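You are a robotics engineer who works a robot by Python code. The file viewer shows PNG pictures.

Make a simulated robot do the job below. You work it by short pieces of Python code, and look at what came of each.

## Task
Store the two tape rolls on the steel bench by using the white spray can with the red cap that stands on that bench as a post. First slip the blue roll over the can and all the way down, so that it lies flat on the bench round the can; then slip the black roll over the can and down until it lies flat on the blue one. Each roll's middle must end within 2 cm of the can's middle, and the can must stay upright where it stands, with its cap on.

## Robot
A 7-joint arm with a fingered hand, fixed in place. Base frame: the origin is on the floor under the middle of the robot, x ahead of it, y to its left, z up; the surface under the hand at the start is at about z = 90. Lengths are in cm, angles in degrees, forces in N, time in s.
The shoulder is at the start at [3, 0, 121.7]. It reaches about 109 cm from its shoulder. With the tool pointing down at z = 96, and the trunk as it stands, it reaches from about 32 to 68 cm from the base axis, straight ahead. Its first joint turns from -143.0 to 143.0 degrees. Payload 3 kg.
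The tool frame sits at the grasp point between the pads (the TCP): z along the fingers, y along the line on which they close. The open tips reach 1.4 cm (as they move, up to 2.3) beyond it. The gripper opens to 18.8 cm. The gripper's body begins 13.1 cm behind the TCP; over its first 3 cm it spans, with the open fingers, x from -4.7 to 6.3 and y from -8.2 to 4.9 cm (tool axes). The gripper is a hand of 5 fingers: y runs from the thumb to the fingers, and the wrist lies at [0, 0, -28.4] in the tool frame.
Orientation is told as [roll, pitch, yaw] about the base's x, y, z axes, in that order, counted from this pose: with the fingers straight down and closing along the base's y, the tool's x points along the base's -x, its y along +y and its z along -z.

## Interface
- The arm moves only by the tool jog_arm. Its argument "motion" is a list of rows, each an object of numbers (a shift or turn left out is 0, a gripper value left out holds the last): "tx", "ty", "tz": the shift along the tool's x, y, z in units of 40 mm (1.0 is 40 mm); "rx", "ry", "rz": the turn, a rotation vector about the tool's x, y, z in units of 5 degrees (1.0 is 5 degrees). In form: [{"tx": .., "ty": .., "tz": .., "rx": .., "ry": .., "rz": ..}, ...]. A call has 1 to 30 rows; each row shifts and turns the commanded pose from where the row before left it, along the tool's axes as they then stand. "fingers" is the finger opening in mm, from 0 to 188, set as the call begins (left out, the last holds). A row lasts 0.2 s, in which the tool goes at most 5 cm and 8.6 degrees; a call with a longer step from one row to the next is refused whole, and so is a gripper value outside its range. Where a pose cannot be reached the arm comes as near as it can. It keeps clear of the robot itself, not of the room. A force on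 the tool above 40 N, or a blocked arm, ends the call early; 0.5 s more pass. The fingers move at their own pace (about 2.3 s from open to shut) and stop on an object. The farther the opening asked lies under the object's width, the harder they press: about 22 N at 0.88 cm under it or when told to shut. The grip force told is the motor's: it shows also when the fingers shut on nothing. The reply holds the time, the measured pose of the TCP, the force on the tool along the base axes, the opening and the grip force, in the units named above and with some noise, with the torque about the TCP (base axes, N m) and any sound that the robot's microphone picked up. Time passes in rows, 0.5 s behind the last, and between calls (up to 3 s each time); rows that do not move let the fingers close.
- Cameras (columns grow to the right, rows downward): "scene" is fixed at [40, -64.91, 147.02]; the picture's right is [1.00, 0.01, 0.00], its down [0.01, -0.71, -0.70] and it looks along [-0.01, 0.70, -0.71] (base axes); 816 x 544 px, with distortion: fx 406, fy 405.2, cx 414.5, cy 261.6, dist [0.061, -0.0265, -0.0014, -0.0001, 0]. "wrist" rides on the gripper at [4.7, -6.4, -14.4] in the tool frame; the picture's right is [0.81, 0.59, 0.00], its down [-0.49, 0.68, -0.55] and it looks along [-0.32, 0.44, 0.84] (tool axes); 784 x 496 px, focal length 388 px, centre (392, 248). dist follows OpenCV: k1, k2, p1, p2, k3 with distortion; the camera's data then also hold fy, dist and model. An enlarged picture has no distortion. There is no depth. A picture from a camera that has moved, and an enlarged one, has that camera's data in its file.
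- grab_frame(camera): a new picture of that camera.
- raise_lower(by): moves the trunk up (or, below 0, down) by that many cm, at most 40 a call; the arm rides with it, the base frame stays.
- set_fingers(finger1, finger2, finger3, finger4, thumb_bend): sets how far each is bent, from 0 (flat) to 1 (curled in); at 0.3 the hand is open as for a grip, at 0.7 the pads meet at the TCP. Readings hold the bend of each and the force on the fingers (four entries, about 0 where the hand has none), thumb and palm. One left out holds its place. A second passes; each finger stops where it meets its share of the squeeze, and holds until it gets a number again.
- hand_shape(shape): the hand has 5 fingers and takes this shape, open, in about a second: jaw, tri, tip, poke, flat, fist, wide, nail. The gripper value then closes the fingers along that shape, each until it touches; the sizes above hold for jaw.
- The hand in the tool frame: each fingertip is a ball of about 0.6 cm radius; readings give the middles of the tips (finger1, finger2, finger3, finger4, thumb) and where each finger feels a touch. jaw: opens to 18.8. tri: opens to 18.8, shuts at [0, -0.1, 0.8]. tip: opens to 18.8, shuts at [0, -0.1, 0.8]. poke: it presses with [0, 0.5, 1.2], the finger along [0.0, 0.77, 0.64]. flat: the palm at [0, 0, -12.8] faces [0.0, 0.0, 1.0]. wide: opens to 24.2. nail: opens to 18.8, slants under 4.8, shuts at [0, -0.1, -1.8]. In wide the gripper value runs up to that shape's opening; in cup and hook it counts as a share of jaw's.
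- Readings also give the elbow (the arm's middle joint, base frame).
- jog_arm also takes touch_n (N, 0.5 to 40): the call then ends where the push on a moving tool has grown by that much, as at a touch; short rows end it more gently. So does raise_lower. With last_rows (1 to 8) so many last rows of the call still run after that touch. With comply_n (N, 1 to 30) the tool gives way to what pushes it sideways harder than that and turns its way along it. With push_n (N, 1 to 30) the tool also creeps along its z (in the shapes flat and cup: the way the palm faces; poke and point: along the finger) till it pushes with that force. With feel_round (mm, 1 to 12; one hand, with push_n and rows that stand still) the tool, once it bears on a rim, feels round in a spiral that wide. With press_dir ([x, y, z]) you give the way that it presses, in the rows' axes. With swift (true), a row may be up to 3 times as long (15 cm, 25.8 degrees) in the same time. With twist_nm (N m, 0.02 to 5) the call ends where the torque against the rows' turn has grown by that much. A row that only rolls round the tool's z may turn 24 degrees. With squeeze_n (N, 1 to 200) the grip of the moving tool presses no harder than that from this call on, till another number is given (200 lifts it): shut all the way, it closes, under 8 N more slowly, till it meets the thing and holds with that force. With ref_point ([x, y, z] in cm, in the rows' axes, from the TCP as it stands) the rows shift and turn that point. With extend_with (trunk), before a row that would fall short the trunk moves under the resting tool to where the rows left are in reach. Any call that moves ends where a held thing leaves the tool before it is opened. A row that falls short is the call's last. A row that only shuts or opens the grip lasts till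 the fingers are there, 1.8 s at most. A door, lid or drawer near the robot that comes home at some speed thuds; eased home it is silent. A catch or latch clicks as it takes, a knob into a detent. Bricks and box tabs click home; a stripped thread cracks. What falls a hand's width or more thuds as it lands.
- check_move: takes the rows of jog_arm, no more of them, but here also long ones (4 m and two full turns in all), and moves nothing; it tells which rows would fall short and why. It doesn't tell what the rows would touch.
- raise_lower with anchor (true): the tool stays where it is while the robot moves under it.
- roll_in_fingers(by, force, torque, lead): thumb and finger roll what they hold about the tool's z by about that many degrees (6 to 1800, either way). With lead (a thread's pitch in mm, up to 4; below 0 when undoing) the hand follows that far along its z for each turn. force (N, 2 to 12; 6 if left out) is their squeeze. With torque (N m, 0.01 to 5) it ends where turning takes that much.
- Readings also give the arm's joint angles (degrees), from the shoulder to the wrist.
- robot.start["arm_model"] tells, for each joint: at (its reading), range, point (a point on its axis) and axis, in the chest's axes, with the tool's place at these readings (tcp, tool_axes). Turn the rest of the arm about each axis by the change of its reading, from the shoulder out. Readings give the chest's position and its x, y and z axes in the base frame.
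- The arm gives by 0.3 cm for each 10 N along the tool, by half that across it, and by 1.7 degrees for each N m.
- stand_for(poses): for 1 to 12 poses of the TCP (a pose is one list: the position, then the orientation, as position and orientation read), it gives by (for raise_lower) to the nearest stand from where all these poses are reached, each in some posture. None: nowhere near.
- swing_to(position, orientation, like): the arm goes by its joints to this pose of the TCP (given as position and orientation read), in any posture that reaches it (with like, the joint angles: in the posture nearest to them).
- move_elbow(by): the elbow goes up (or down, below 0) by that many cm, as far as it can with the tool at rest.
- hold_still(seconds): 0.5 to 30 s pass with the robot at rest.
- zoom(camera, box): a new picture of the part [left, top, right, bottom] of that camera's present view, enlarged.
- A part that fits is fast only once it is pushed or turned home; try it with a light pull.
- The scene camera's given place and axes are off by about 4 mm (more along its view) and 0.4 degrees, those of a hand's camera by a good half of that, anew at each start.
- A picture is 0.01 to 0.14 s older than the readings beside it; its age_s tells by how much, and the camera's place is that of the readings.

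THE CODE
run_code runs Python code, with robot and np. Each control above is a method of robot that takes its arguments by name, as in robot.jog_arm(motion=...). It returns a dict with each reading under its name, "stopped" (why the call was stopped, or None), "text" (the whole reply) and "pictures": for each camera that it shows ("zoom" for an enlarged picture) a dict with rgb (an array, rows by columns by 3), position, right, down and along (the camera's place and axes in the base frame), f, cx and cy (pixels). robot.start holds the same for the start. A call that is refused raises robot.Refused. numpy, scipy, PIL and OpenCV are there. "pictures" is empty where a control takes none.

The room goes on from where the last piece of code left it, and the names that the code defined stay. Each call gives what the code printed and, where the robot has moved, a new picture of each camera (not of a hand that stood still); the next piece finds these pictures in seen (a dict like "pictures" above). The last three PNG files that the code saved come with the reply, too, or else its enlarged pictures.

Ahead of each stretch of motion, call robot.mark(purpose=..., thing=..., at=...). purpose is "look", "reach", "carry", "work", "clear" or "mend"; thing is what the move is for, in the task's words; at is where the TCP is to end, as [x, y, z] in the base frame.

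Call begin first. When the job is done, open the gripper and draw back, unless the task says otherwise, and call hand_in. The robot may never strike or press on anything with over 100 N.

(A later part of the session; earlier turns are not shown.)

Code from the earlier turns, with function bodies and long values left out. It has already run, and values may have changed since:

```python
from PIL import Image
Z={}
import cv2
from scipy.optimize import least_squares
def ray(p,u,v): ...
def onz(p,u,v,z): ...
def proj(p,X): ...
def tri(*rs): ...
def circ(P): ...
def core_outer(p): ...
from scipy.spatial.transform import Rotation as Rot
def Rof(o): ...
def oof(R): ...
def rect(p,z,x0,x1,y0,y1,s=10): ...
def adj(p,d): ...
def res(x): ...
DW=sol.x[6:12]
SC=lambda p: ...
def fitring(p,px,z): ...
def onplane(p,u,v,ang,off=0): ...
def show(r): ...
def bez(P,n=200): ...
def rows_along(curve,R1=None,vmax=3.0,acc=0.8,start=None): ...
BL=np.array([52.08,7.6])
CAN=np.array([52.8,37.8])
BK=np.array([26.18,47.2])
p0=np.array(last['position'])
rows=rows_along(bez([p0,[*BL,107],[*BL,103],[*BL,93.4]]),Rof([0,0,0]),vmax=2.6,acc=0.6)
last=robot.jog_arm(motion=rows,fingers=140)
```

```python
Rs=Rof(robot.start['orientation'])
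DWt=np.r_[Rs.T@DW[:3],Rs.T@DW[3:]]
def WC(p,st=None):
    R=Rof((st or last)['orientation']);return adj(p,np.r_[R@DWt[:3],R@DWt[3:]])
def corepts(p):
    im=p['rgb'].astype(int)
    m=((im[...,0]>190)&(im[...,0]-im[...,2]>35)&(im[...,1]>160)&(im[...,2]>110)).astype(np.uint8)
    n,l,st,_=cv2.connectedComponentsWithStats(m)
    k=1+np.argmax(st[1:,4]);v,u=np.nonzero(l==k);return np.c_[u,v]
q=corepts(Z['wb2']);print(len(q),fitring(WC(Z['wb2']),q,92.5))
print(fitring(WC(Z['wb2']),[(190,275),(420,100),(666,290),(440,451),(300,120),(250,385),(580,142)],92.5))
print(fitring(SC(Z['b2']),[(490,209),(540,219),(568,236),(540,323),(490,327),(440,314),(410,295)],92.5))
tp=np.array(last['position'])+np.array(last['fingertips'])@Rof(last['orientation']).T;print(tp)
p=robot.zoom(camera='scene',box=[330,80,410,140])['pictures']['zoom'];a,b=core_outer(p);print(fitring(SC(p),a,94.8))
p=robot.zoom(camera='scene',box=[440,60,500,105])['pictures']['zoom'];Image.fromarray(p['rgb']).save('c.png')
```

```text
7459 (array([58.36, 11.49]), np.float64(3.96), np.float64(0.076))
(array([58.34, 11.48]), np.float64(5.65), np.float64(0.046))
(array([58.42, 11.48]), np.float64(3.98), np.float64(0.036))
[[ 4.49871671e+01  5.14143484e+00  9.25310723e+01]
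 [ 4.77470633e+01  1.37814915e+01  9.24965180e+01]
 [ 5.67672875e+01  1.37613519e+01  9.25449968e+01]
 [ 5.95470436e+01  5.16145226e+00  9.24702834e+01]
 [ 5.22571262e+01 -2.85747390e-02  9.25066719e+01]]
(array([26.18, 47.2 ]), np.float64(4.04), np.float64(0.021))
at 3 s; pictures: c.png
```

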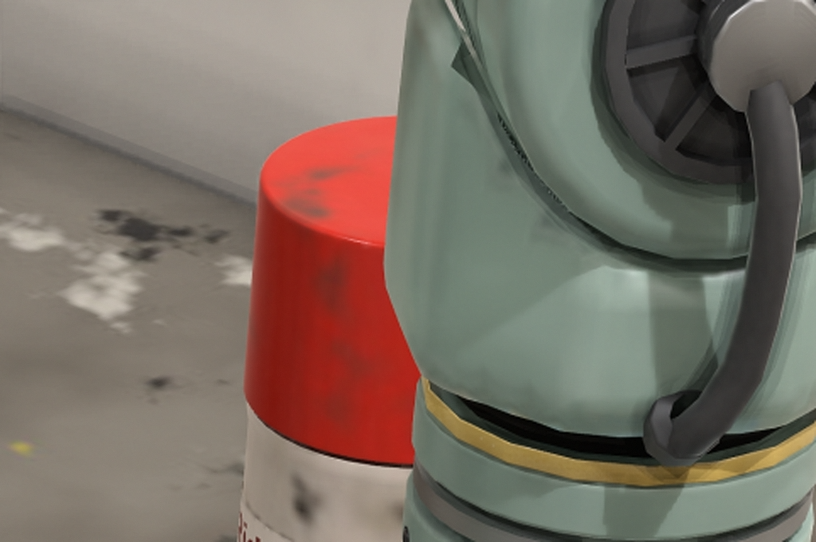

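```python
BL=np.array([58.37,11.48])
p0=np.array(last['position'])
c=np.vstack([bez([p0,p0+[0,0,1.0]],20),bez([p0+[0,0,1.0],[*p0[:2],97.3],[*BL,97.8],[*BL,94.2]]),bez([[*BL,94.2],[*BL,92.7]],20)])
rows=rows_along(c,Rof([0,0,0]),vmax=1.6,acc=0.4)
print(len(rows),robot.check_move(motion=rows)['text'])
robot.mark(purpose='mend',thing='blue roll',at=[*map(float,BL),92.7])
last=robot.jog_arm(motion=rows)
show(last)
for n,cam,b in [('b3','scene',[440,130,570,225])]:
    p=robot.zoom(camera=cam,box=b)['pictures']['zoom'];Z[n]=p
    Image.fromarray(p['rgb']).save(n+'.png')
```

```text
11 every row is in reach
fingertips at the last pose, as now bent (base frame): [[50.9, 9.1, 92.0], [53.7, 17.7, 92.0], [62.7, 17.7, 92.0], [65.5, 9.1, 92.0], [58.2, 3.9, 92.0]]
stopped None
clock 5.4
position [58.22, 11.51, 92.63]
orientation [0.1, 0.1, 0.0]
wrist_force [-0.4, 0.6, -0.5]
moment [-0.02, -0.04, 0.0]
width 13.62
gripper_force 0.1
finger forces [0.0, 0.1, 0.0, 0.1, 0.0, 0.0]
fingertips [[7.24, -2.41, 0.82], [4.48, 6.23, 0.86], [-4.54, 6.21, 0.78], [-7.32, -2.39, 0.83], [-0.03, -7.58, 0.81]]
joint angles [1.6, 25.8, -10.3, 12.6, 5.7, 17.2, -75.0]
at 5 s; pictures: scene, wrist, b3.png
```

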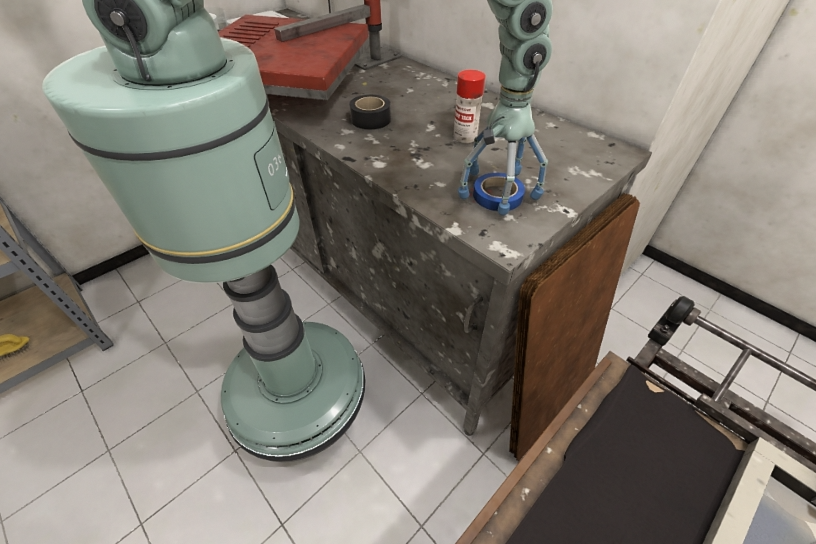

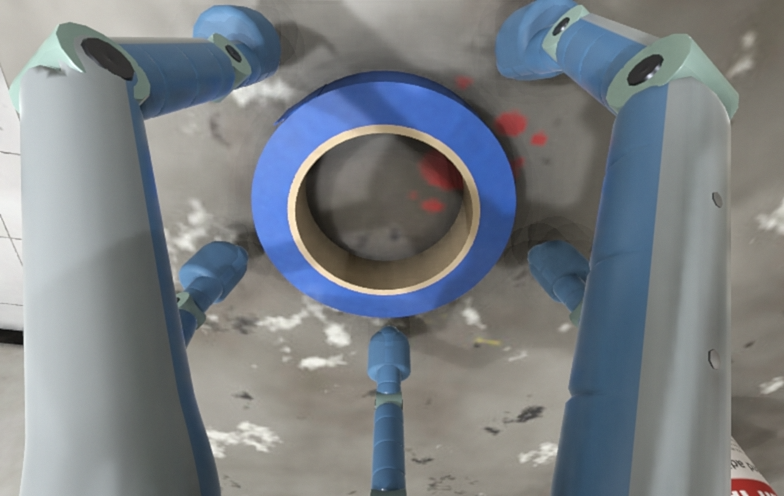

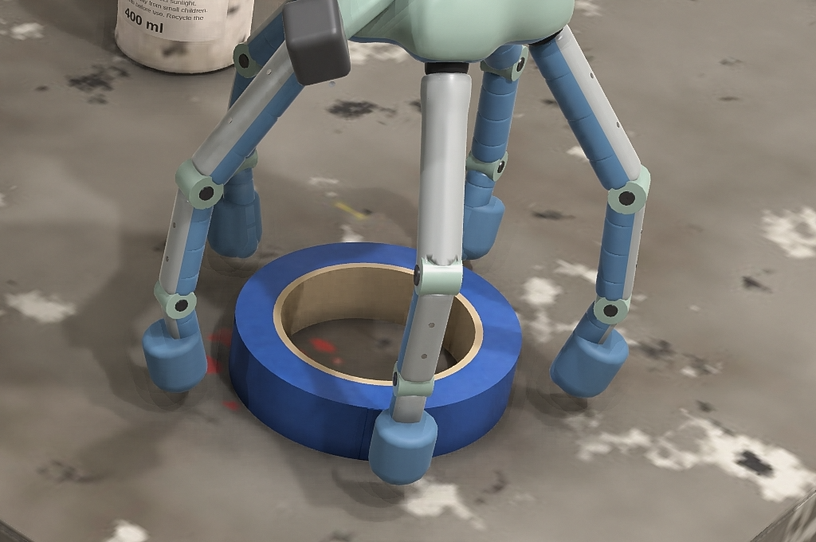

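```python
robot.mark(purpose='reach',thing='blue roll',at=[*map(float,BL),92.7])
last=robot.jog_arm(motion=[{}],fingers=95,squeeze_n=15)
show(last)
for n,cam,b in [('b4','scene',[440,130,570,225]),('can2','scene',[420,62,520,152]),('wb4','wrist',[200,20,580,380])]:
    p=robot.zoom(camera=cam,box=b)['pictures']['zoom'];Z[n]=p
    Image.fromarray(p['rgb']).save(n+'.png')
```

```text
stopped None
clock 6.8
position [58.22, 11.52, 92.62]
orientation [0.0, 0.0, 0.1]
wrist_force [0.3, 0.4, 0.2]
moment [-0.01, 0.07, 0.03]
width 10.4
gripper_force 15.3
finger forces [13.4, 12.9, 13.1, 12.7, 11.2, 0.0]
fingertips [[5.56, -1.75, 0.75], [3.36, 4.64, 0.78], [-3.35, 4.59, 0.74], [-5.56, -1.8, 0.72], [0.05, -5.8, 0.78]]
joint angles [1.6, 25.7, -10.3, 12.7, 5.7, 17.2, -75.0]
at 7 s; pictures: scene, wrist, b4.png, can2.png, wb4.png
```

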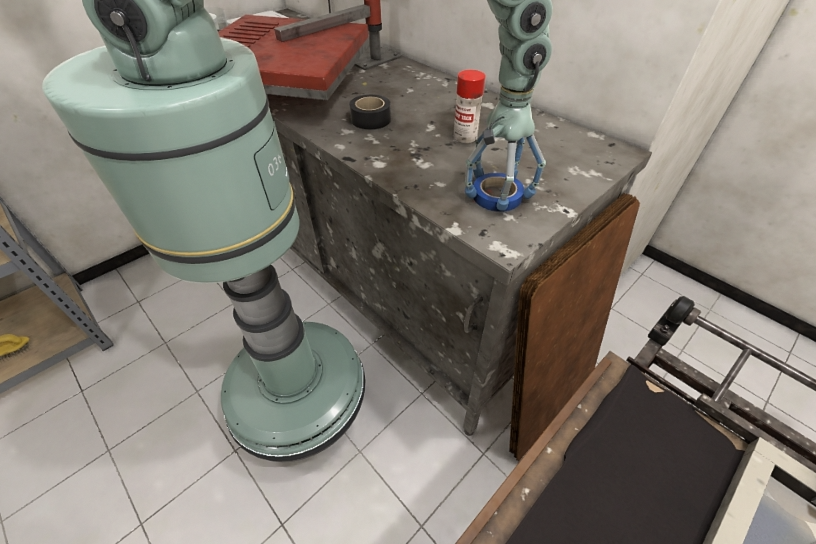

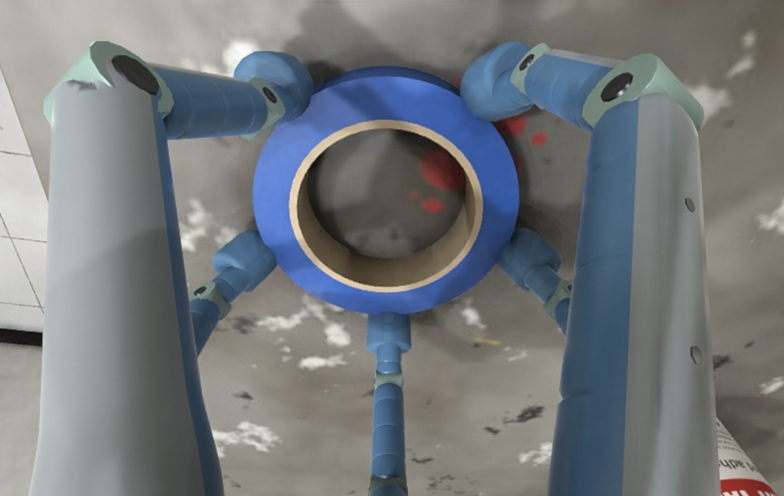

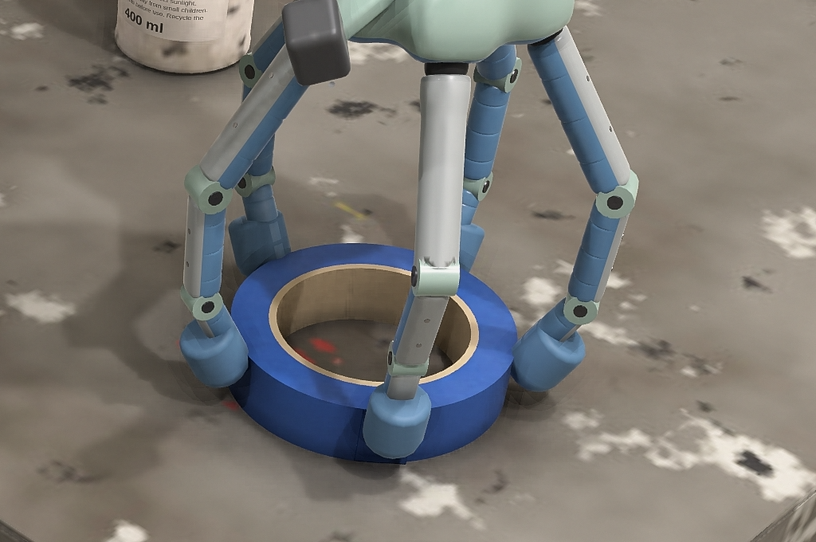

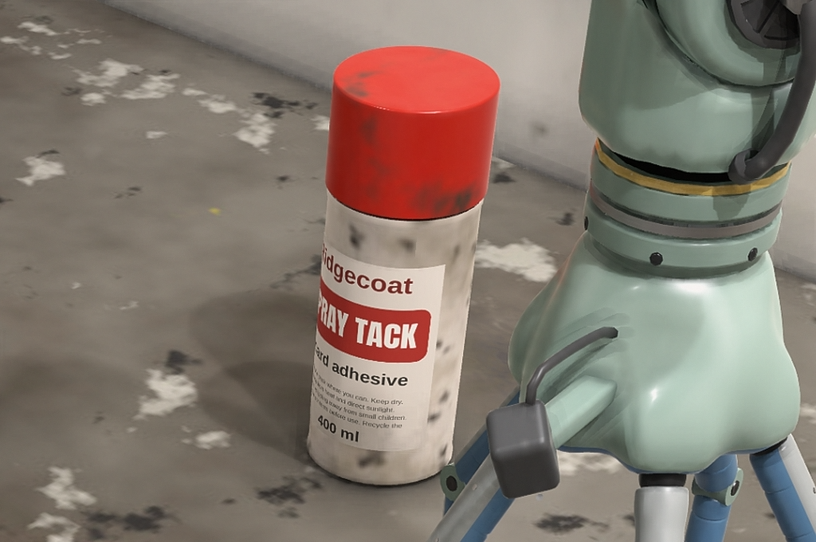

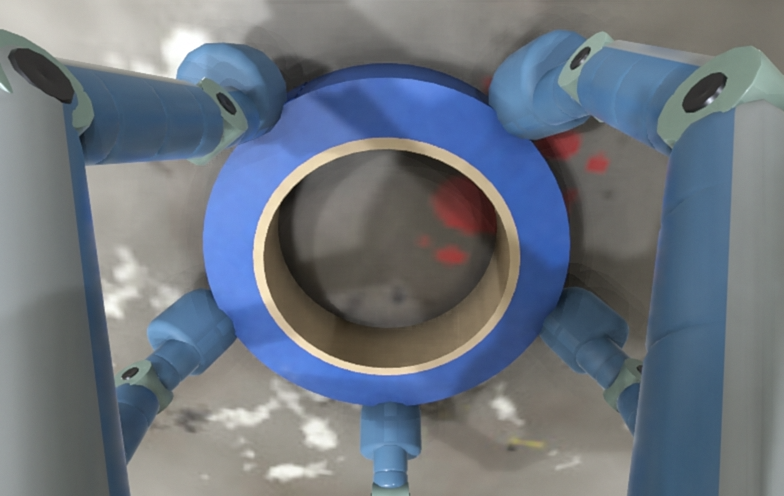

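```python
a4,b4=core_outer(Z['wb4']);a0,b0=core_outer(Z['wblue'])
for z in (92.2,92.4,92.6,92.8,93):
    print(z,fitring(WC(Z['wb4']),a4,z),fitring(WC(Z['wb4']),b4,z),fitring(adj(Z['wblue'],DW),a0,z)[1],fitring(adj(Z['wblue'],DW),b0,z)[1])
print(fitring(SC(Z['b4']),[(269,315),(300,277),(360,265),(410,271),(477,338),(440,379),(340,380),(290,355)],92.5))
p=robot.zoom(camera='scene',box=[440,60,500,105])['pictures']['zoom'];Z['cap2']=p
p=robot.zoom(camera='scene',box=[435,115,500,155])['pictures']['zoom'];Z['canb2']=p
def redcont(p):
    im=p['rgb'].astype(int)
    m=((im[...,0]-im[...,1]>60)).astype(np.uint8)
    m=cv2.morphologyEx(m,cv2.MORPH_CLOSE,np.ones((5,5),np.uint8))
    cs,h=cv2.findContours(m,cv2.RETR_EXTERNAL,cv2.CHAIN_APPROX_NONE)
    return max(cs,key=cv2.contourArea)[:,0,:]
def cylhull(p,x,y,r,z0,z1):
    t=np.linspace(0,2*np.pi,120);P=np.vstack([np.c_[x+r*np.cos(t),y+r*np.sin(t),np.full(120,z)] for z in (z0,z1)])
    return cv2.convexHull(proj(p,P).astype(np.float32))
cc=redcont(Z['cap2'])[::8]
bot=[(300,352),(340,365),(390,370),(440,366),(490,350),(520,328)]
def resc(x):
    h=cylhull(SC(Z['cap2']),x[0],x[1],x[2],x[3],x[4])
    r=[cv2.pointPolygonTest(h,(float(u),float(v)),True) for u,v in cc]
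    h=cylhull(SC(Z['canb']),x[0],x[1],x[5],90.1,100)
    r+=[3*cv2.pointPolygonTest(h,(float(u),float(v)),True) for u,v in bot+[(531,290),(545,150),(562,10)]]
    return np.array(r)
s=least_squares(resc,[52.8,37.8,3.3,102,106.3,3.25],diff_step=1e-4,loss='soft_l1');print(s.x,np.std(s.fun))
Image.fromarray(Z['cap2']['rgb']).save('cap2.png');Image.fromarray(Z['canb2']['rgb']).save('canb2.png')
```

```text
92.2 (array([58.22, 11.49]), np.float64(4.02), np.float64(0.114)) (array([57.17, 11.27]), np.float64(3.06), np.float64(0.137)) 4.09 3.85
92.4 (array([58.15, 11.4 ]), np.float64(3.97), np.float64(0.112)) (array([57.12, 11.19]), np.float64(3.02), np.float64(0.135)) 4.07 3.83
92.6 (array([58.08, 11.32]), np.float64(3.92), np.float64(0.111)) (array([57.07, 11.1 ]), np.float64(2.98), np.float64(0.133)) 4.05 3.8
92.8 (array([58.02, 11.23]), np.float64(3.86), np.float64(0.109)) (array([57.02, 11.02]), np.float64(2.94), np.float64(0.131)) 4.02 3.78
93 (array([57.95, 11.14]), np.float64(3.81), np.float64(0.108)) (array([56.96, 10.94]), np.float64(2.9), np.float64(0.129)) 4.0 3.76
(array([58.2 , 11.36]), np.float64(4.09), np.float64(0.035))
[ 52.77422056  37.74173874   3.31895306 102.13206679 106.38920797
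   3.19169838] 6.208013093335613
at 7 s; pictures: cap2.png, canb2.png
```

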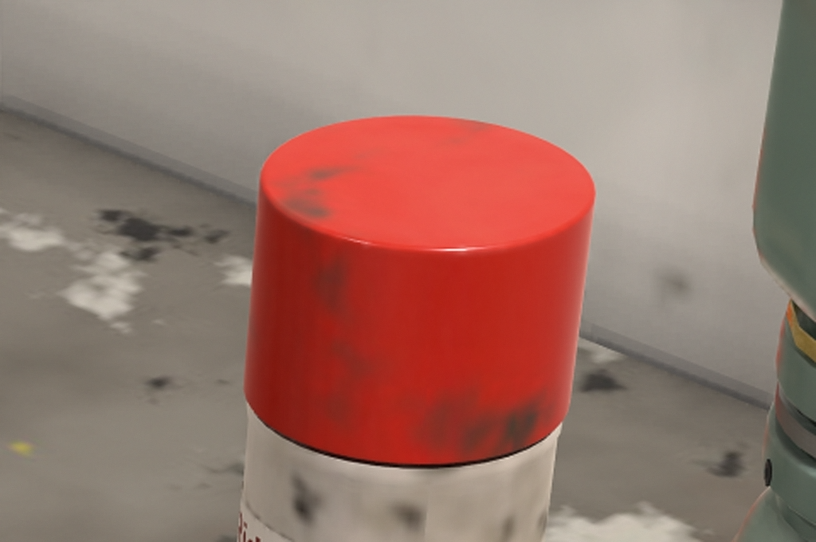

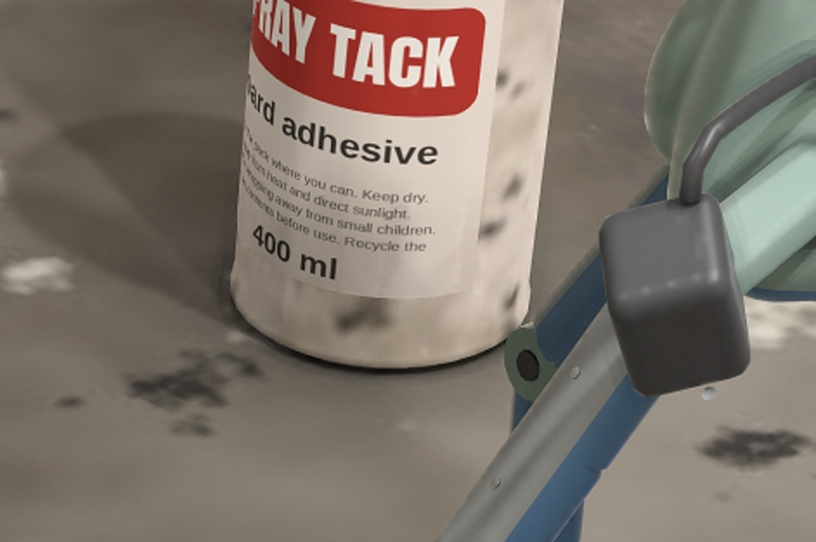

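```python
def bluehole(p):
    im=p['rgb'].astype(int)
    m=((im[...,2]-im[...,0]>25)).astype(np.uint8)
    n,l,st,cen=cv2.connectedComponentsWithStats(1-m)
    H_,W_=m.shape
    k=l[int(H_*0.7),W_//2] 
    cs,h=cv2.findContours((l==k).astype(np.uint8),cv2.RETR_EXTERNAL,cv2.CHAIN_APPROX_NONE)
    return max(cs,key=cv2.contourArea)[:,0,:]
a4=bluehole(Z['wb4'])
for z in (92.2,92.4,92.6):print(z,fitring(WC(Z['wb4']),a4,z))
CAN=np.array([52.77,37.74])
p0=np.array(last['position'])
c=bez([p0,p0+[0,0,13],[57,17,116],[*CAN+[0.7,-3],116],[*CAN,110.3]])
d=np.linalg.norm(c[:,:2]-CAN,axis=1);print('lowest TCP near can',c[d<13,2].min(),c[:,2].max(), c[(d<13)&(d>1.5),2].min())
rows=rows_along(c,Rof([0,0,0]),vmax=3.2,acc=0.6)
print(len(rows),robot.check_move(motion=rows)['text'])
assert c[d<13,2].min()>110
robot.mark(purpose='carry',thing='blue roll',at=[*map(float,CAN),110.3])
last=robot.jog_arm(motion=rows)
show(last)
for n,cam,b in [('b5','scene',[420,20,530,130]),('wb5','wrist',[200,20,580,380])]:
    p=robot.zoom(camera=cam,box=b)['pictures']['zoom'];Z[n]=p
    Image.fromarray(p['rgb']).save(n+'.png')
```

```text
92.2 (array([58.2, 11.5]), np.float64(4.19), np.float64(0.01))
92.4 (array([58.14, 11.41]), np.float64(4.14), np.float64(0.01))
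92.6 (array([58.07, 11.33]), np.float64(4.08), np.float64(0.01))
lowest TCP near can 110.3 113.66862921574167 111.90287050556901
18 every row is in reach
fingertips at the last pose, as now bent (base frame): [[47.3, 36.0, 109.6], [49.4, 42.5, 109.6], [56.1, 42.4, 109.6], [58.4, 35.9, 109.7], [52.8, 31.9, 109.6]]
stopped None
clock 10.9
position [52.78, 37.73, 110.45]
orientation [0.0, 0.0, 0.1]
wrist_force [-0.9, 0.2, -0.5]
moment [0.0, -0.02, 0.01]
width 10.4
gripper_force 15.1
finger forces [14.0, 12.7, 12.7, 13.2, 11.9, 0.0]
fingertips [[5.56, -1.75, 0.75], [3.43, 4.63, 0.83], [-3.33, 4.46, 0.76], [-5.56, -1.8, 0.72], [-0.07, -6.03, 0.76]]
joint angles [-15.7, 26.5, -14.3, 0.5, 5.1, 32.4, -45.6]
at 11 s; pictures: scene, wrist, b5.png, wb5.png
```

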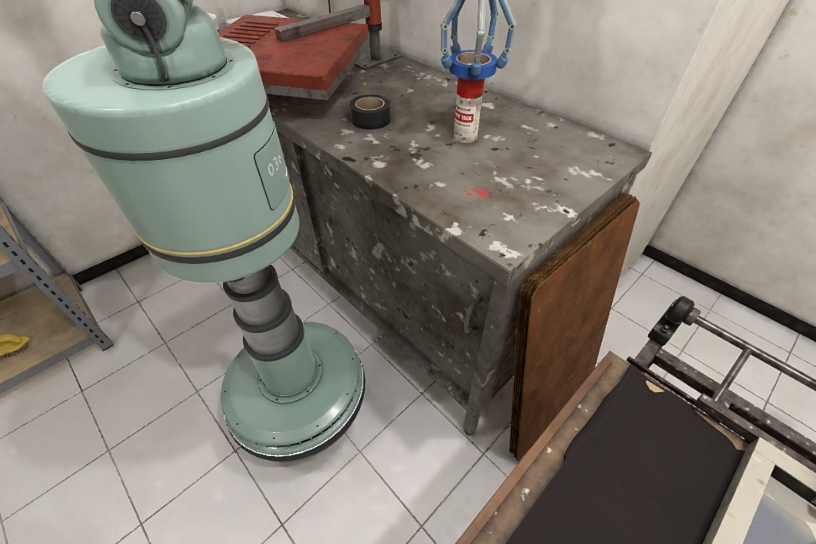

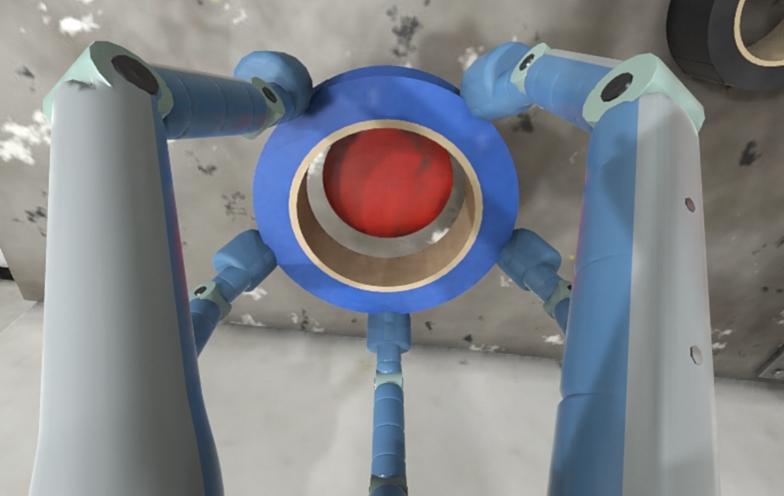

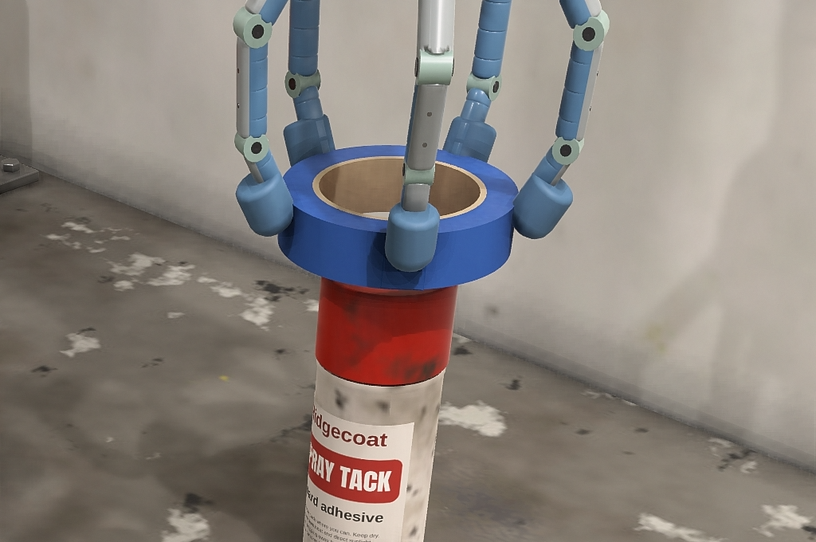

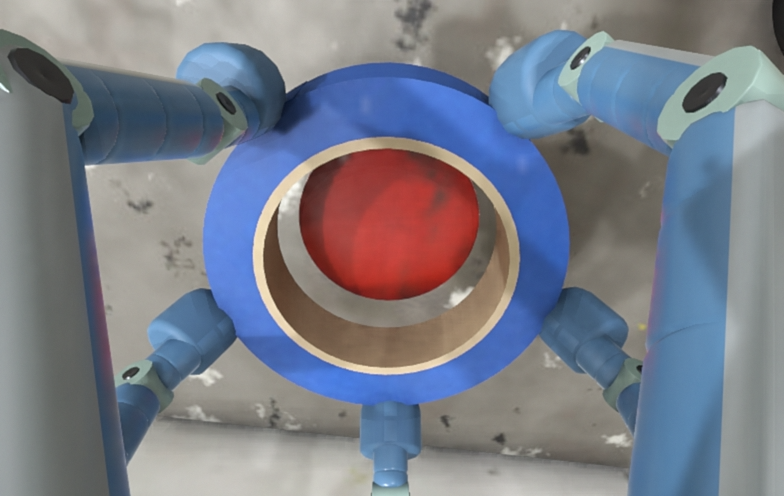

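```python
pw=WC(Z['wb5'])
a5=bluehole(Z['wb5'])
for z in (110.2,110.35,110.5):print('ring',z,fitring(pw,a5,z))
im=Z['wb5']['rgb'].astype(int)
m=((im[...,0]-im[...,1]>50)&(im[...,1]<70)).astype(np.uint8);m[:, :270]=0;m[:,520:]=0
cs,_=cv2.findContours(m,cv2.RETR_EXTERNAL,cv2.CHAIN_APPROX_NONE);rc=max(cs,key=cv2.contourArea)[:,0,:]
rc=rc[rc[:,1]>215]
for z in (106,106.2,106.4,106.6):print('cap',z,fitring(pw,rc,z))
ring=[(313,187),(335,167),(390,157),(450,163),(487,193),(460,213),(370,218),(330,207)]
for z in (110.2,110.35,110.5):print('scene ring',z,fitring(SC(Z['b5']),ring,z))
# bottom edge of hole
hb=[(278,218),(285,262),(310,298),(350,321),(390,327),(430,321),(470,293),(492,255),(497,225)]
for z in (107.7,107.85,108):print('hole bottom',z,fitring(pw,hb,z))
```

```text
ring 110.2 (array([52.7, 37.7]), np.float64(4.1), np.float64(0.01))
ring 110.35 (array([52.65, 37.64]), np.float64(4.06), np.float64(0.01))
ring 110.5 (array([52.6 , 37.57]), np.float64(4.02), np.float64(0.009))
cap 106 (array([52.82, 38.04]), np.float64(3.25), np.float64(0.118))
cap 106.2 (array([52.77, 37.97]), np.float64(3.22), np.float64(0.117))
cap 106.4 (array([52.72, 37.9 ]), np.float64(3.18), np.float64(0.116))
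cap 106.6 (array([52.66, 37.83]), np.float64(3.15), np.float64(0.114))
scene ring 110.2 (array([52.8 , 37.53]), np.float64(4.08), np.float64(0.116))
scene ring 110.35 (array([52.75, 37.11]), np.float64(4.06), np.float64(0.115))
scene ring 110.5 (array([52.69, 36.69]), np.float64(4.04), np.float64(0.115))
hole bottom 107.7 (array([52.71, 37.74]), np.float64(3.81), np.float64(0.021))
hole bottom 107.85 (array([52.66, 37.69]), np.float64(3.78), np.float64(0.021))
hole bottom 108 (array([52.62, 37.63]), np.float64(3.75), np.float64(0.021))
at 11 s; pictures: none, as the robot has not moved
```

```python
p=robot.zoom(camera='wrist',box=[290,110,490,270])['pictures']['zoom'];Z['wc']=p
def capedge(p,vmin):
    im=cv2.GaussianBlur(p['rgb'],(0,0),1).astype(float)
    m=((im[...,0]>1.6*im[...,1]+5)&(im[...,0]>1.6*im[...,2])).astype(np.uint8)
    m=cv2.morphologyEx(m,cv2.MORPH_OPEN,np.ones((5,5),np.uint8))
    cs,_=cv2.findContours(m,cv2.RETR_EXTERNAL,cv2.CHAIN_APPROX_NONE);rc=max(cs,key=cv2.contourArea)[:,0,:]
    rc=cv2.convexHull(rc)[:,0,:]
    return rc[rc[:,1]>vmin]
rc=capedge(p,230)
for z in (106,106.2,106.4):print('cap',z,fitring(WC(p),rc,z))
v=p['rgb'].copy()
for u in rc:cv2.circle(v,tuple(map(int,u)),2,(0,255,0),-1)
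t=np.linspace(0,2*np.pi,60)
for u in proj(WC(p),np.c_[52.7+3.3*np.cos(t),37.7+3.3*np.sin(t),np.full(60,106.3)]):cv2.circle(v,tuple(map(int,u)),1,(255,255,0),-1)
Image.fromarray(v).save('v.png')
```

```text
cap 106 (array([52.79, 37.93]), np.float64(3.4), np.float64(0.004))
cap 106.2 (array([52.74, 37.86]), np.float64(3.36), np.float64(0.004))
cap 106.4 (array([52.68, 37.79]), np.float64(3.32), np.float64(0.004))
at 11 s; pictures: v.png
```

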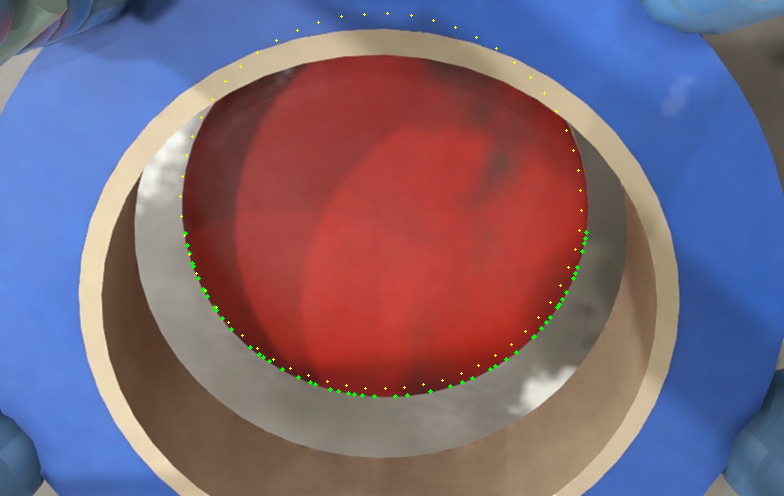

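```python
p0=np.array(last['position'])
tg=p0[:2]+[0.0,0.08]
c=np.vstack([bez([p0,[*tg,109]],20),bez([[*tg,109],[*tg,94.6]],100)])
rows=rows_along(c,Rof([0,0,0.1]),vmax=0.9,acc=0.3)
print(len(rows),robot.check_move(motion=rows)['text'])
robot.mark(purpose='carry',thing='blue roll',at=[*map(float,tg),94.6])
last=robot.jog_arm(motion=rows,touch_n=3)
show(last)
for n,cam,b in [('b6','scene',[410,50,530,160])]:
    p=robot.zoom(camera=cam,box=b)['pictures']['zoom'];Z[n]=p
    Image.fromarray(p['rgb']).save(n+'.png')
```

```text
20 every row is in reach
fingertips at the last pose, as now bent (base frame): [[47.3, 36.0, 93.8], [49.4, 42.4, 93.8], [56.1, 42.3, 93.8], [58.4, 36.0, 93.9], [52.8, 31.8, 93.8]]
stopped None
clock 17.8
position [52.7, 37.9, 94.62]
orientation [0.0, 0.1, 0.1]
wrist_force [0.2, -0.5, -1.2]
moment [0.03, 0.0, 0.04]
width 10.36
gripper_force 15.2
finger forces [14.4, 13.1, 12.0, 13.1, 13.1, 0.1]
fingertips [[5.56, -1.75, 0.75], [3.43, 4.63, 0.83], [-3.3, 4.58, 0.78], [-5.56, -1.8, 0.72], [-0.02, -5.92, 0.64]]
joint angles [-16.9, 31.9, -13.9, 1.3, -2.6, 26.7, -45.0]
at 18 s; pictures: scene, wrist, b6.png
```

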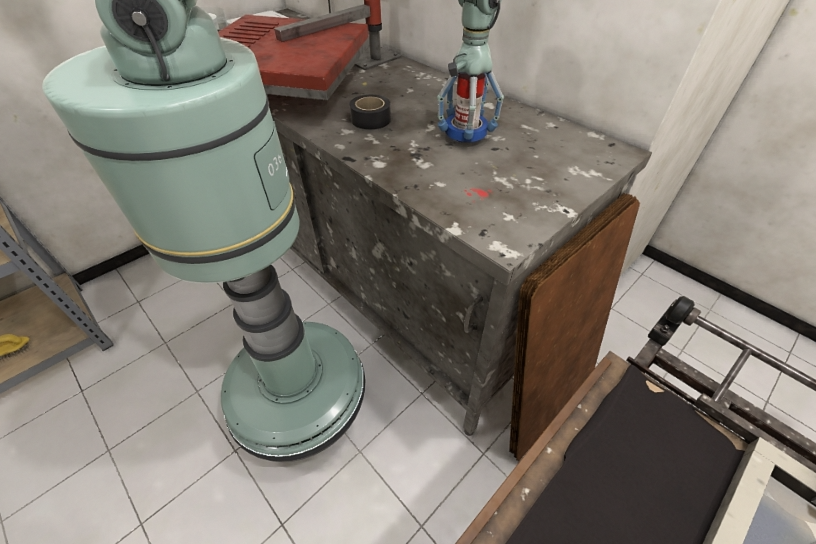

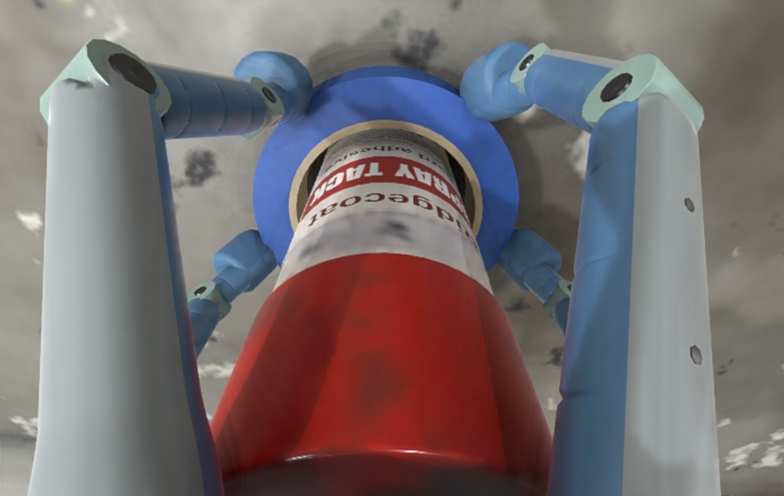

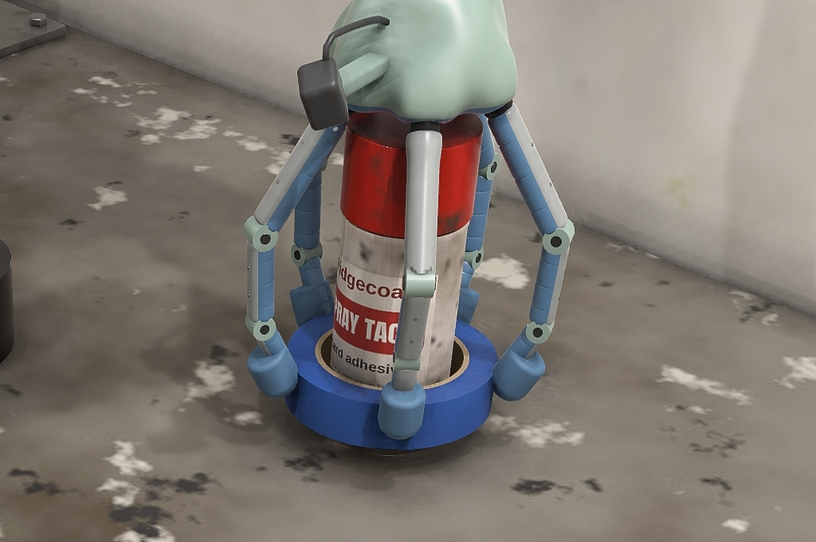

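```python
p=robot.zoom(camera='scene',box=[445,58,500,98])['pictures']['zoom'];Z['gap']=p
Image.fromarray(p['rgb']).save('gap.png')
```

```text
at 18 s; pictures: gap.png
```

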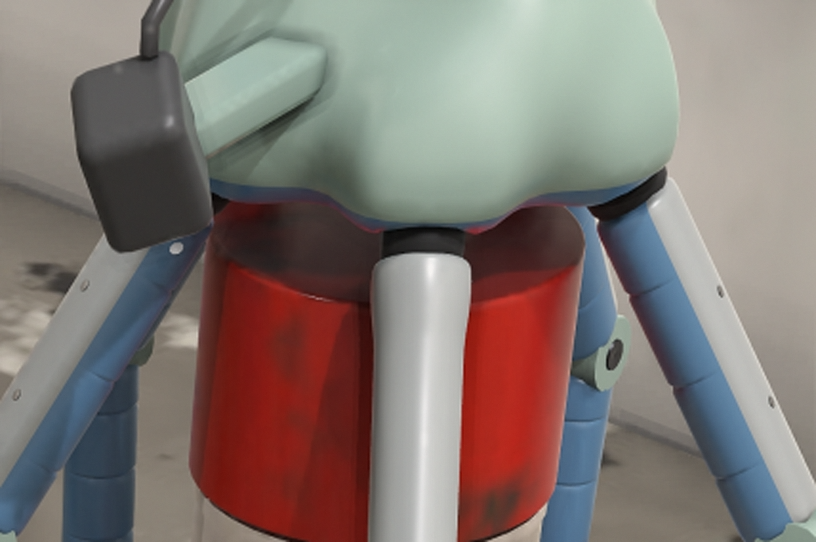

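```python
robot.mark(purpose='clear',thing='blue roll',at=[float(x) for x in last['position']])
last=robot.jog_arm(motion=[{}],fingers=148)
print(last['text'])
for n,cam,b in [('b7','scene',[410,50,530,160]),('k7','scene',[250,20,430,150])]:
    p=robot.zoom(camera=cam,box=b)['pictures']['zoom'];Z[n]=p
    Image.fromarray(p['rgb']).save(n+'.png')
p=robot.zoom(camera='scene',box=[330,80,410,140])['pictures']['zoom'];a,b=core_outer(p);print(fitring(SC(p),a,94.8))
```

```text
clock: 19.4
position: [52.67, 37.89, 94.52]
orientation: [0.0, 0.0, 0.1]
wrist_force: [-0.7, 0.5, -0.5]
mean force: [0.18, -0.11, -0.4]
moment: [0.0, -0.02, 0.01]
width: 14.6
gripper_force: 0.0
shape: jaw
bend: [0.39, 0.38, 0.39, 0.39, 0.4]
finger forces: [0.0, 0.1, 0.0, 0.0, 0.0, 0.0]
fingertips: [[7.54, -2.49, 0.78], [4.75, 6.5, 0.74], [-4.73, 6.43, 0.78], [-7.54, -2.57, 0.81], [0.04, -8.03, 0.81]]
joint angles: [-16.9, 31.8, -13.9, 1.3, -2.6, 26.7, -45.0]
elbow: [39.22, 24.26, 133.77]
joints allow a turn about the tool's z of: [230.0, -120.0]
trunk travel left (down, up): [-32.5, 16.5]
chest position: [0.07, -0.0, 130.22]
chest axes: [[1.0, 0.0, 0.0], [0.0, 1.0, 0.0], [0.0, 0.0, 1.0]]
(array([26.18, 47.2 ]), np.float64(4.04), np.float64(0.023))
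at 19 s; pictures: scene, wrist, b7.png, k7.png
```

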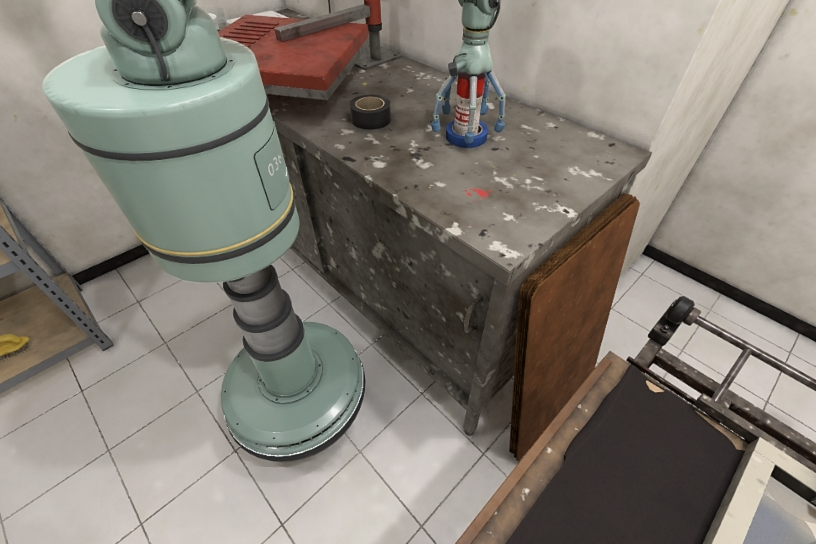

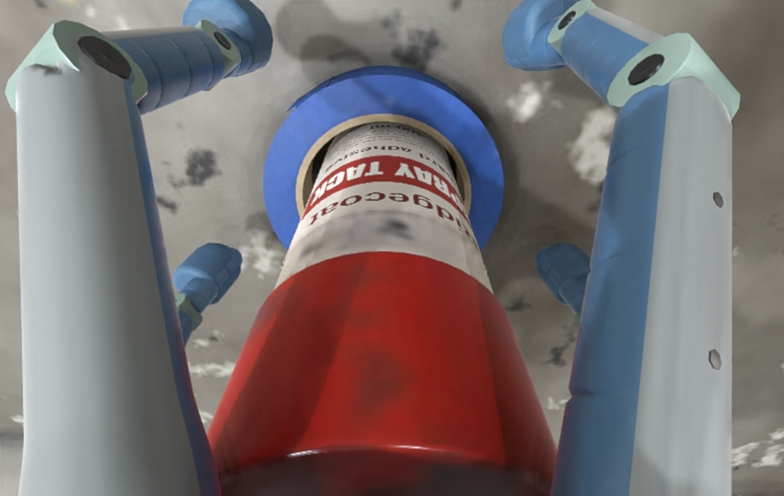

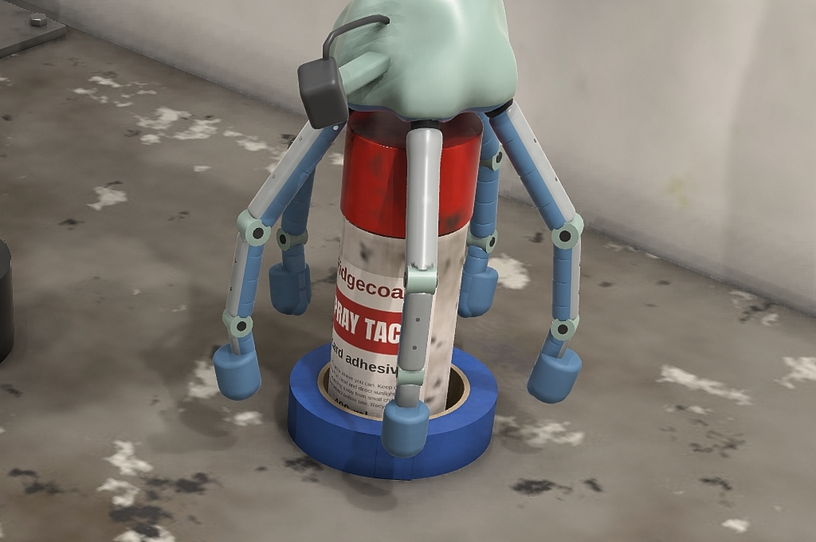

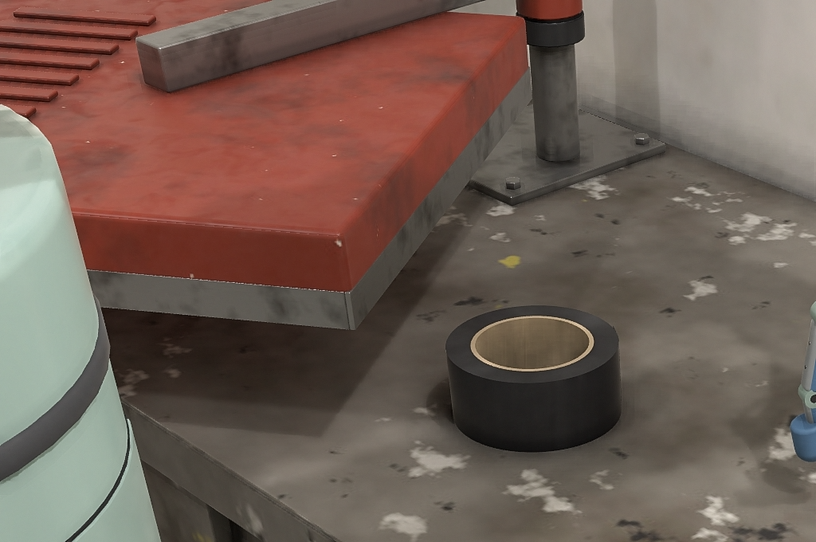

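```python
p=robot.zoom(camera='scene',box=[215,0,415,135])['pictures']['zoom'];Z['press']=p
Image.fromarray(p['rgb']).save('press.png')
K=SC(Z['k7'])
print('column foot',onz(K,558,153,90.8))
print('shadow corner',onz(K,325,437,90),onz(K,470,228,90),onz(K,140,415,90))
for z in (94,97,100,103,106):
    print(z,np.round(onz(K,353,329,z),1),np.round(onz(K,470,183,z),1),np.round(onz(K,105,308,z),1))
```

```text
column foot [24.07757383 92.17176172 90.8       ]
shadow corner [12.27742722 43.22416731 90.        ] [18.01521246 78.03301967 90.        ] [-0.85267505 46.02755341 90.        ]
94 [13.5 50.7 94. ] [18.6 76.7 94. ] [-4.2 53.6 94. ]
97 [15.1 44.2 97. ] [19.8 68.7 97. ] [-1.7 46.9 97. ]
100 [ 16.6  37.6 100. ] [ 21.   60.6 100. ] [  0.8  40.2 100. ]
103 [ 18.1  31.  103. ] [ 22.2  52.6 103. ] [  3.3  33.4 103. ]
106 [ 19.6  24.5 106. ] [ 23.5  44.5 106. ] [  5.9  26.7 106. ]
at 19 s; pictures: press.png
```

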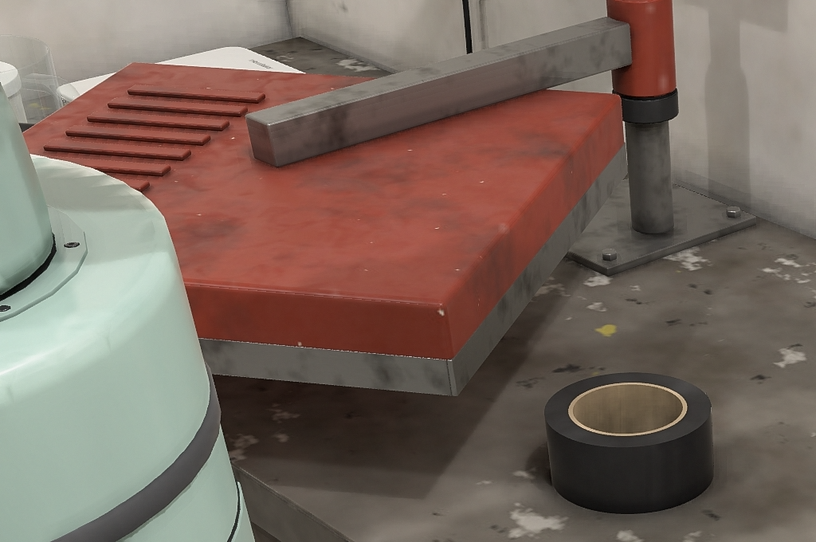

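```python
P=SC(Z['press'])
foot=onz(P,652,226,90.8);print(foot)
for z in (100,102,104,106,108,110,112):print(z,proj(P,[foot[0],foot[1],z])[0], proj(P,[foot[0]-1.2,foot[1]-3.2,z])[0])
for z in (104,105,106,107,108):
    print(z,'bar end',np.round(onz(P,275,168,z),1),'bar root',np.round(onz(P,632,65,z),1),'corners',np.round(onz(P,447,304,z),1),np.round(onz(P,621,94,z),1),np.round(onz(P,132,63,z),1))
# height of the near corner as a function of its bottom z
for zb in (97,98,99,100,101):
    X=onz(P,455,396,zb);o,d=ray(P,447,304);t=(X[1]-o[1])/d[1];print(zb,np.round(X,1),np.round(o+t*d,1))
```

```text
[24.02645668 92.03818852 90.8       ]
100 [645.07738377 112.91569667] [627.70397495 125.22617974]
102 [643.4867342   86.93166236] [625.90843479  98.95549232]
104 [641.86338878  60.41352534] [624.07539322  72.13611899]
106 [640.20632894  33.34464686] [622.20366299  44.75068868]
108 [638.51449337   5.70768977] [620.29200616  16.78108921]
110 [636.78677571 -22.51541845] [618.33913142 -11.79157262]
112 [635.02202222 -51.34352516] [616.34369117 -40.98701365]
104 bar end [ -0.5  65.7 104. ] bar root [ 23.3  90.8 104. ] corners [ 16.   41.7 104. ] [ 23.1  83.2 104. ] [-18.3  90.2 104. ]
105 bar end [  0.4  62.6 105. ] bar root [ 23.7  87.1 105. ] corners [ 16.6  39.2 105. ] [ 23.5  79.7 105. ] [-16.9  86.6 105. ]
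106 bar end [  1.4  59.6 106. ] bar root [ 24.1  83.5 106. ] corners [ 17.1  36.7 106. ] [ 23.9  76.3 106. ] [-15.6  82.9 106. ]
107 bar end [  2.3  56.5 107. ] bar root [ 24.5  79.9 107. ] corners [ 17.7  34.2 107. ] [ 24.3  72.8 107. ] [-14.2  79.3 107. ]
108 bar end [  3.3  53.5 108. ] bar root [ 24.9  76.2 108. ] corners [ 18.3  31.7 108. ] [ 24.7  69.4 108. ] [-12.8  75.7 108. ]
97 [15.1 44.  97. ] [ 15.5  44.  103. ]
98 [15.6 41.8 98. ] [ 16.   41.8 103.9]
99 [16.1 39.7 99. ] [ 16.4  39.7 104.8]
100 [ 16.6  37.5 100. ] [ 16.9  37.5 105.7]
101 [ 17.1  35.3 101. ] [ 17.4  35.3 106.6]
at 19 s; pictures: none, as the robot has not moved
```

```python
p0=np.array(last['position'])
G=np.array([29.6,46.6,107.5])
c=np.vstack([bez([p0,[*p0[:2],104]],30),bez([[*p0[:2],104],[*p0[:2],115],[46,40.5,114],[32.5,46,114],G])])
d=np.linalg.norm(c[:,:2]-CAN,axis=1);print(c[(d>2)&(d<14),2].min(),c[:,2].max())
rows=rows_along(c,Rof([0,0,80]),vmax=3.2,acc=0.6)
print(len(rows),robot.check_move(motion=rows)['text'])
assert c[(d>2)&(d<14),2].min()>109.2
robot.mark(purpose='clear',thing='blue roll',at=[float(p0[0]),float(p0[1]),110.0])
```

```text
110.52743280073126 113.2243427828329
18 every row is in reach
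fingertips at the last pose, as now bent (base frame): [[30.9, 38.7, 106.7], [22.5, 43.2, 106.7], [24.3, 52.4, 106.7], [33.6, 53.7, 106.7], [37.6, 45.2, 106.7]]
at 19 s; pictures: scene, wrist
```

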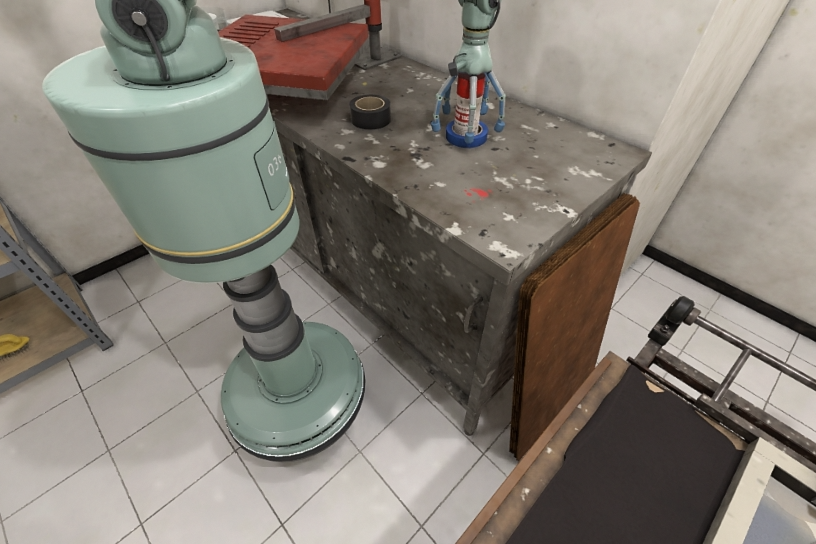

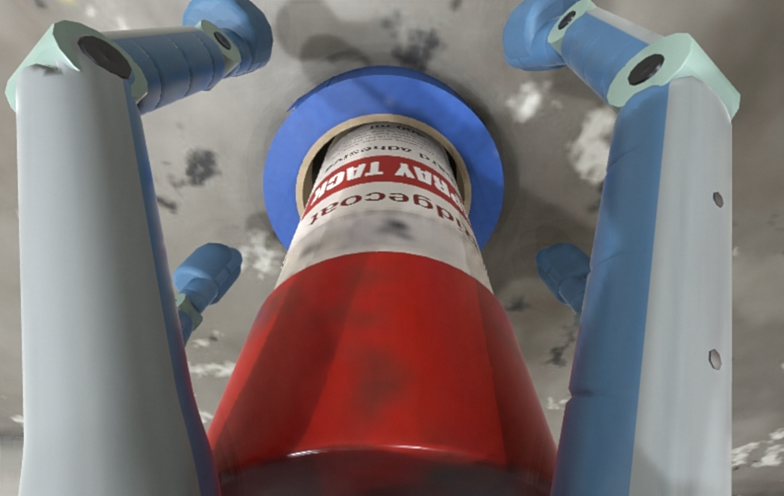

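```python
top=np.array([*p0[:2],110.2])
rows=rows_along(bez([p0,top]),Rof([0,0,0]),vmax=3.0,acc=0.7)
robot.mark(purpose='clear',thing='blue roll',at=top.tolist())
last=robot.jog_arm(motion=rows)
print(last['stopped'],last['position'])
assert last['stopped'] is None
p1=np.array(last['position'])
c=bez([p1,[45,41,112],[33,45.8,112],G])
rows=rows_along(c,Rof([0,0,80]),vmax=2.5,acc=0.6)
print(len(rows),max(abs(r['rz']) for r in rows)*5)
robot.mark(purpose='reach',thing='black roll',at=G.tolist())
last=robot.jog_arm(motion=rows,fingers=138)
show(last)
for n,cam,b in [('k8','scene',[290,10,490,160])]:
    p=robot.zoom(camera=cam,box=b)['pictures']['zoom'];Z[n]=p
    Image.fromarray(p['rgb']).save(n+'.png')
```

```text
None [52.83, 37.88, 110.26]
14 7.398146139367999
stopped None
clock 24.9
position [29.61, 46.81, 107.48]
orientation [-0.3, 0.3, 79.7]
wrist_force [0.5, 0.3, -0.4]
moment [-0.03, 0.03, 0.03]
width 13.61
gripper_force 0.2
finger forces [0.0, 0.1, 0.1, 0.0, 0.0, 0.1]
fingertips [[7.1, -2.36, 0.78], [4.4, 6.13, 0.85], [-4.46, 6.09, 0.81], [-7.1, -2.28, 0.76], [0.02, -7.56, 0.85]]
joint angles [-18.7, 17.9, -30.5, 10.1, 32.6, 24.2, -106.5]
at 25 s; pictures: scene, wrist, k8.png
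```

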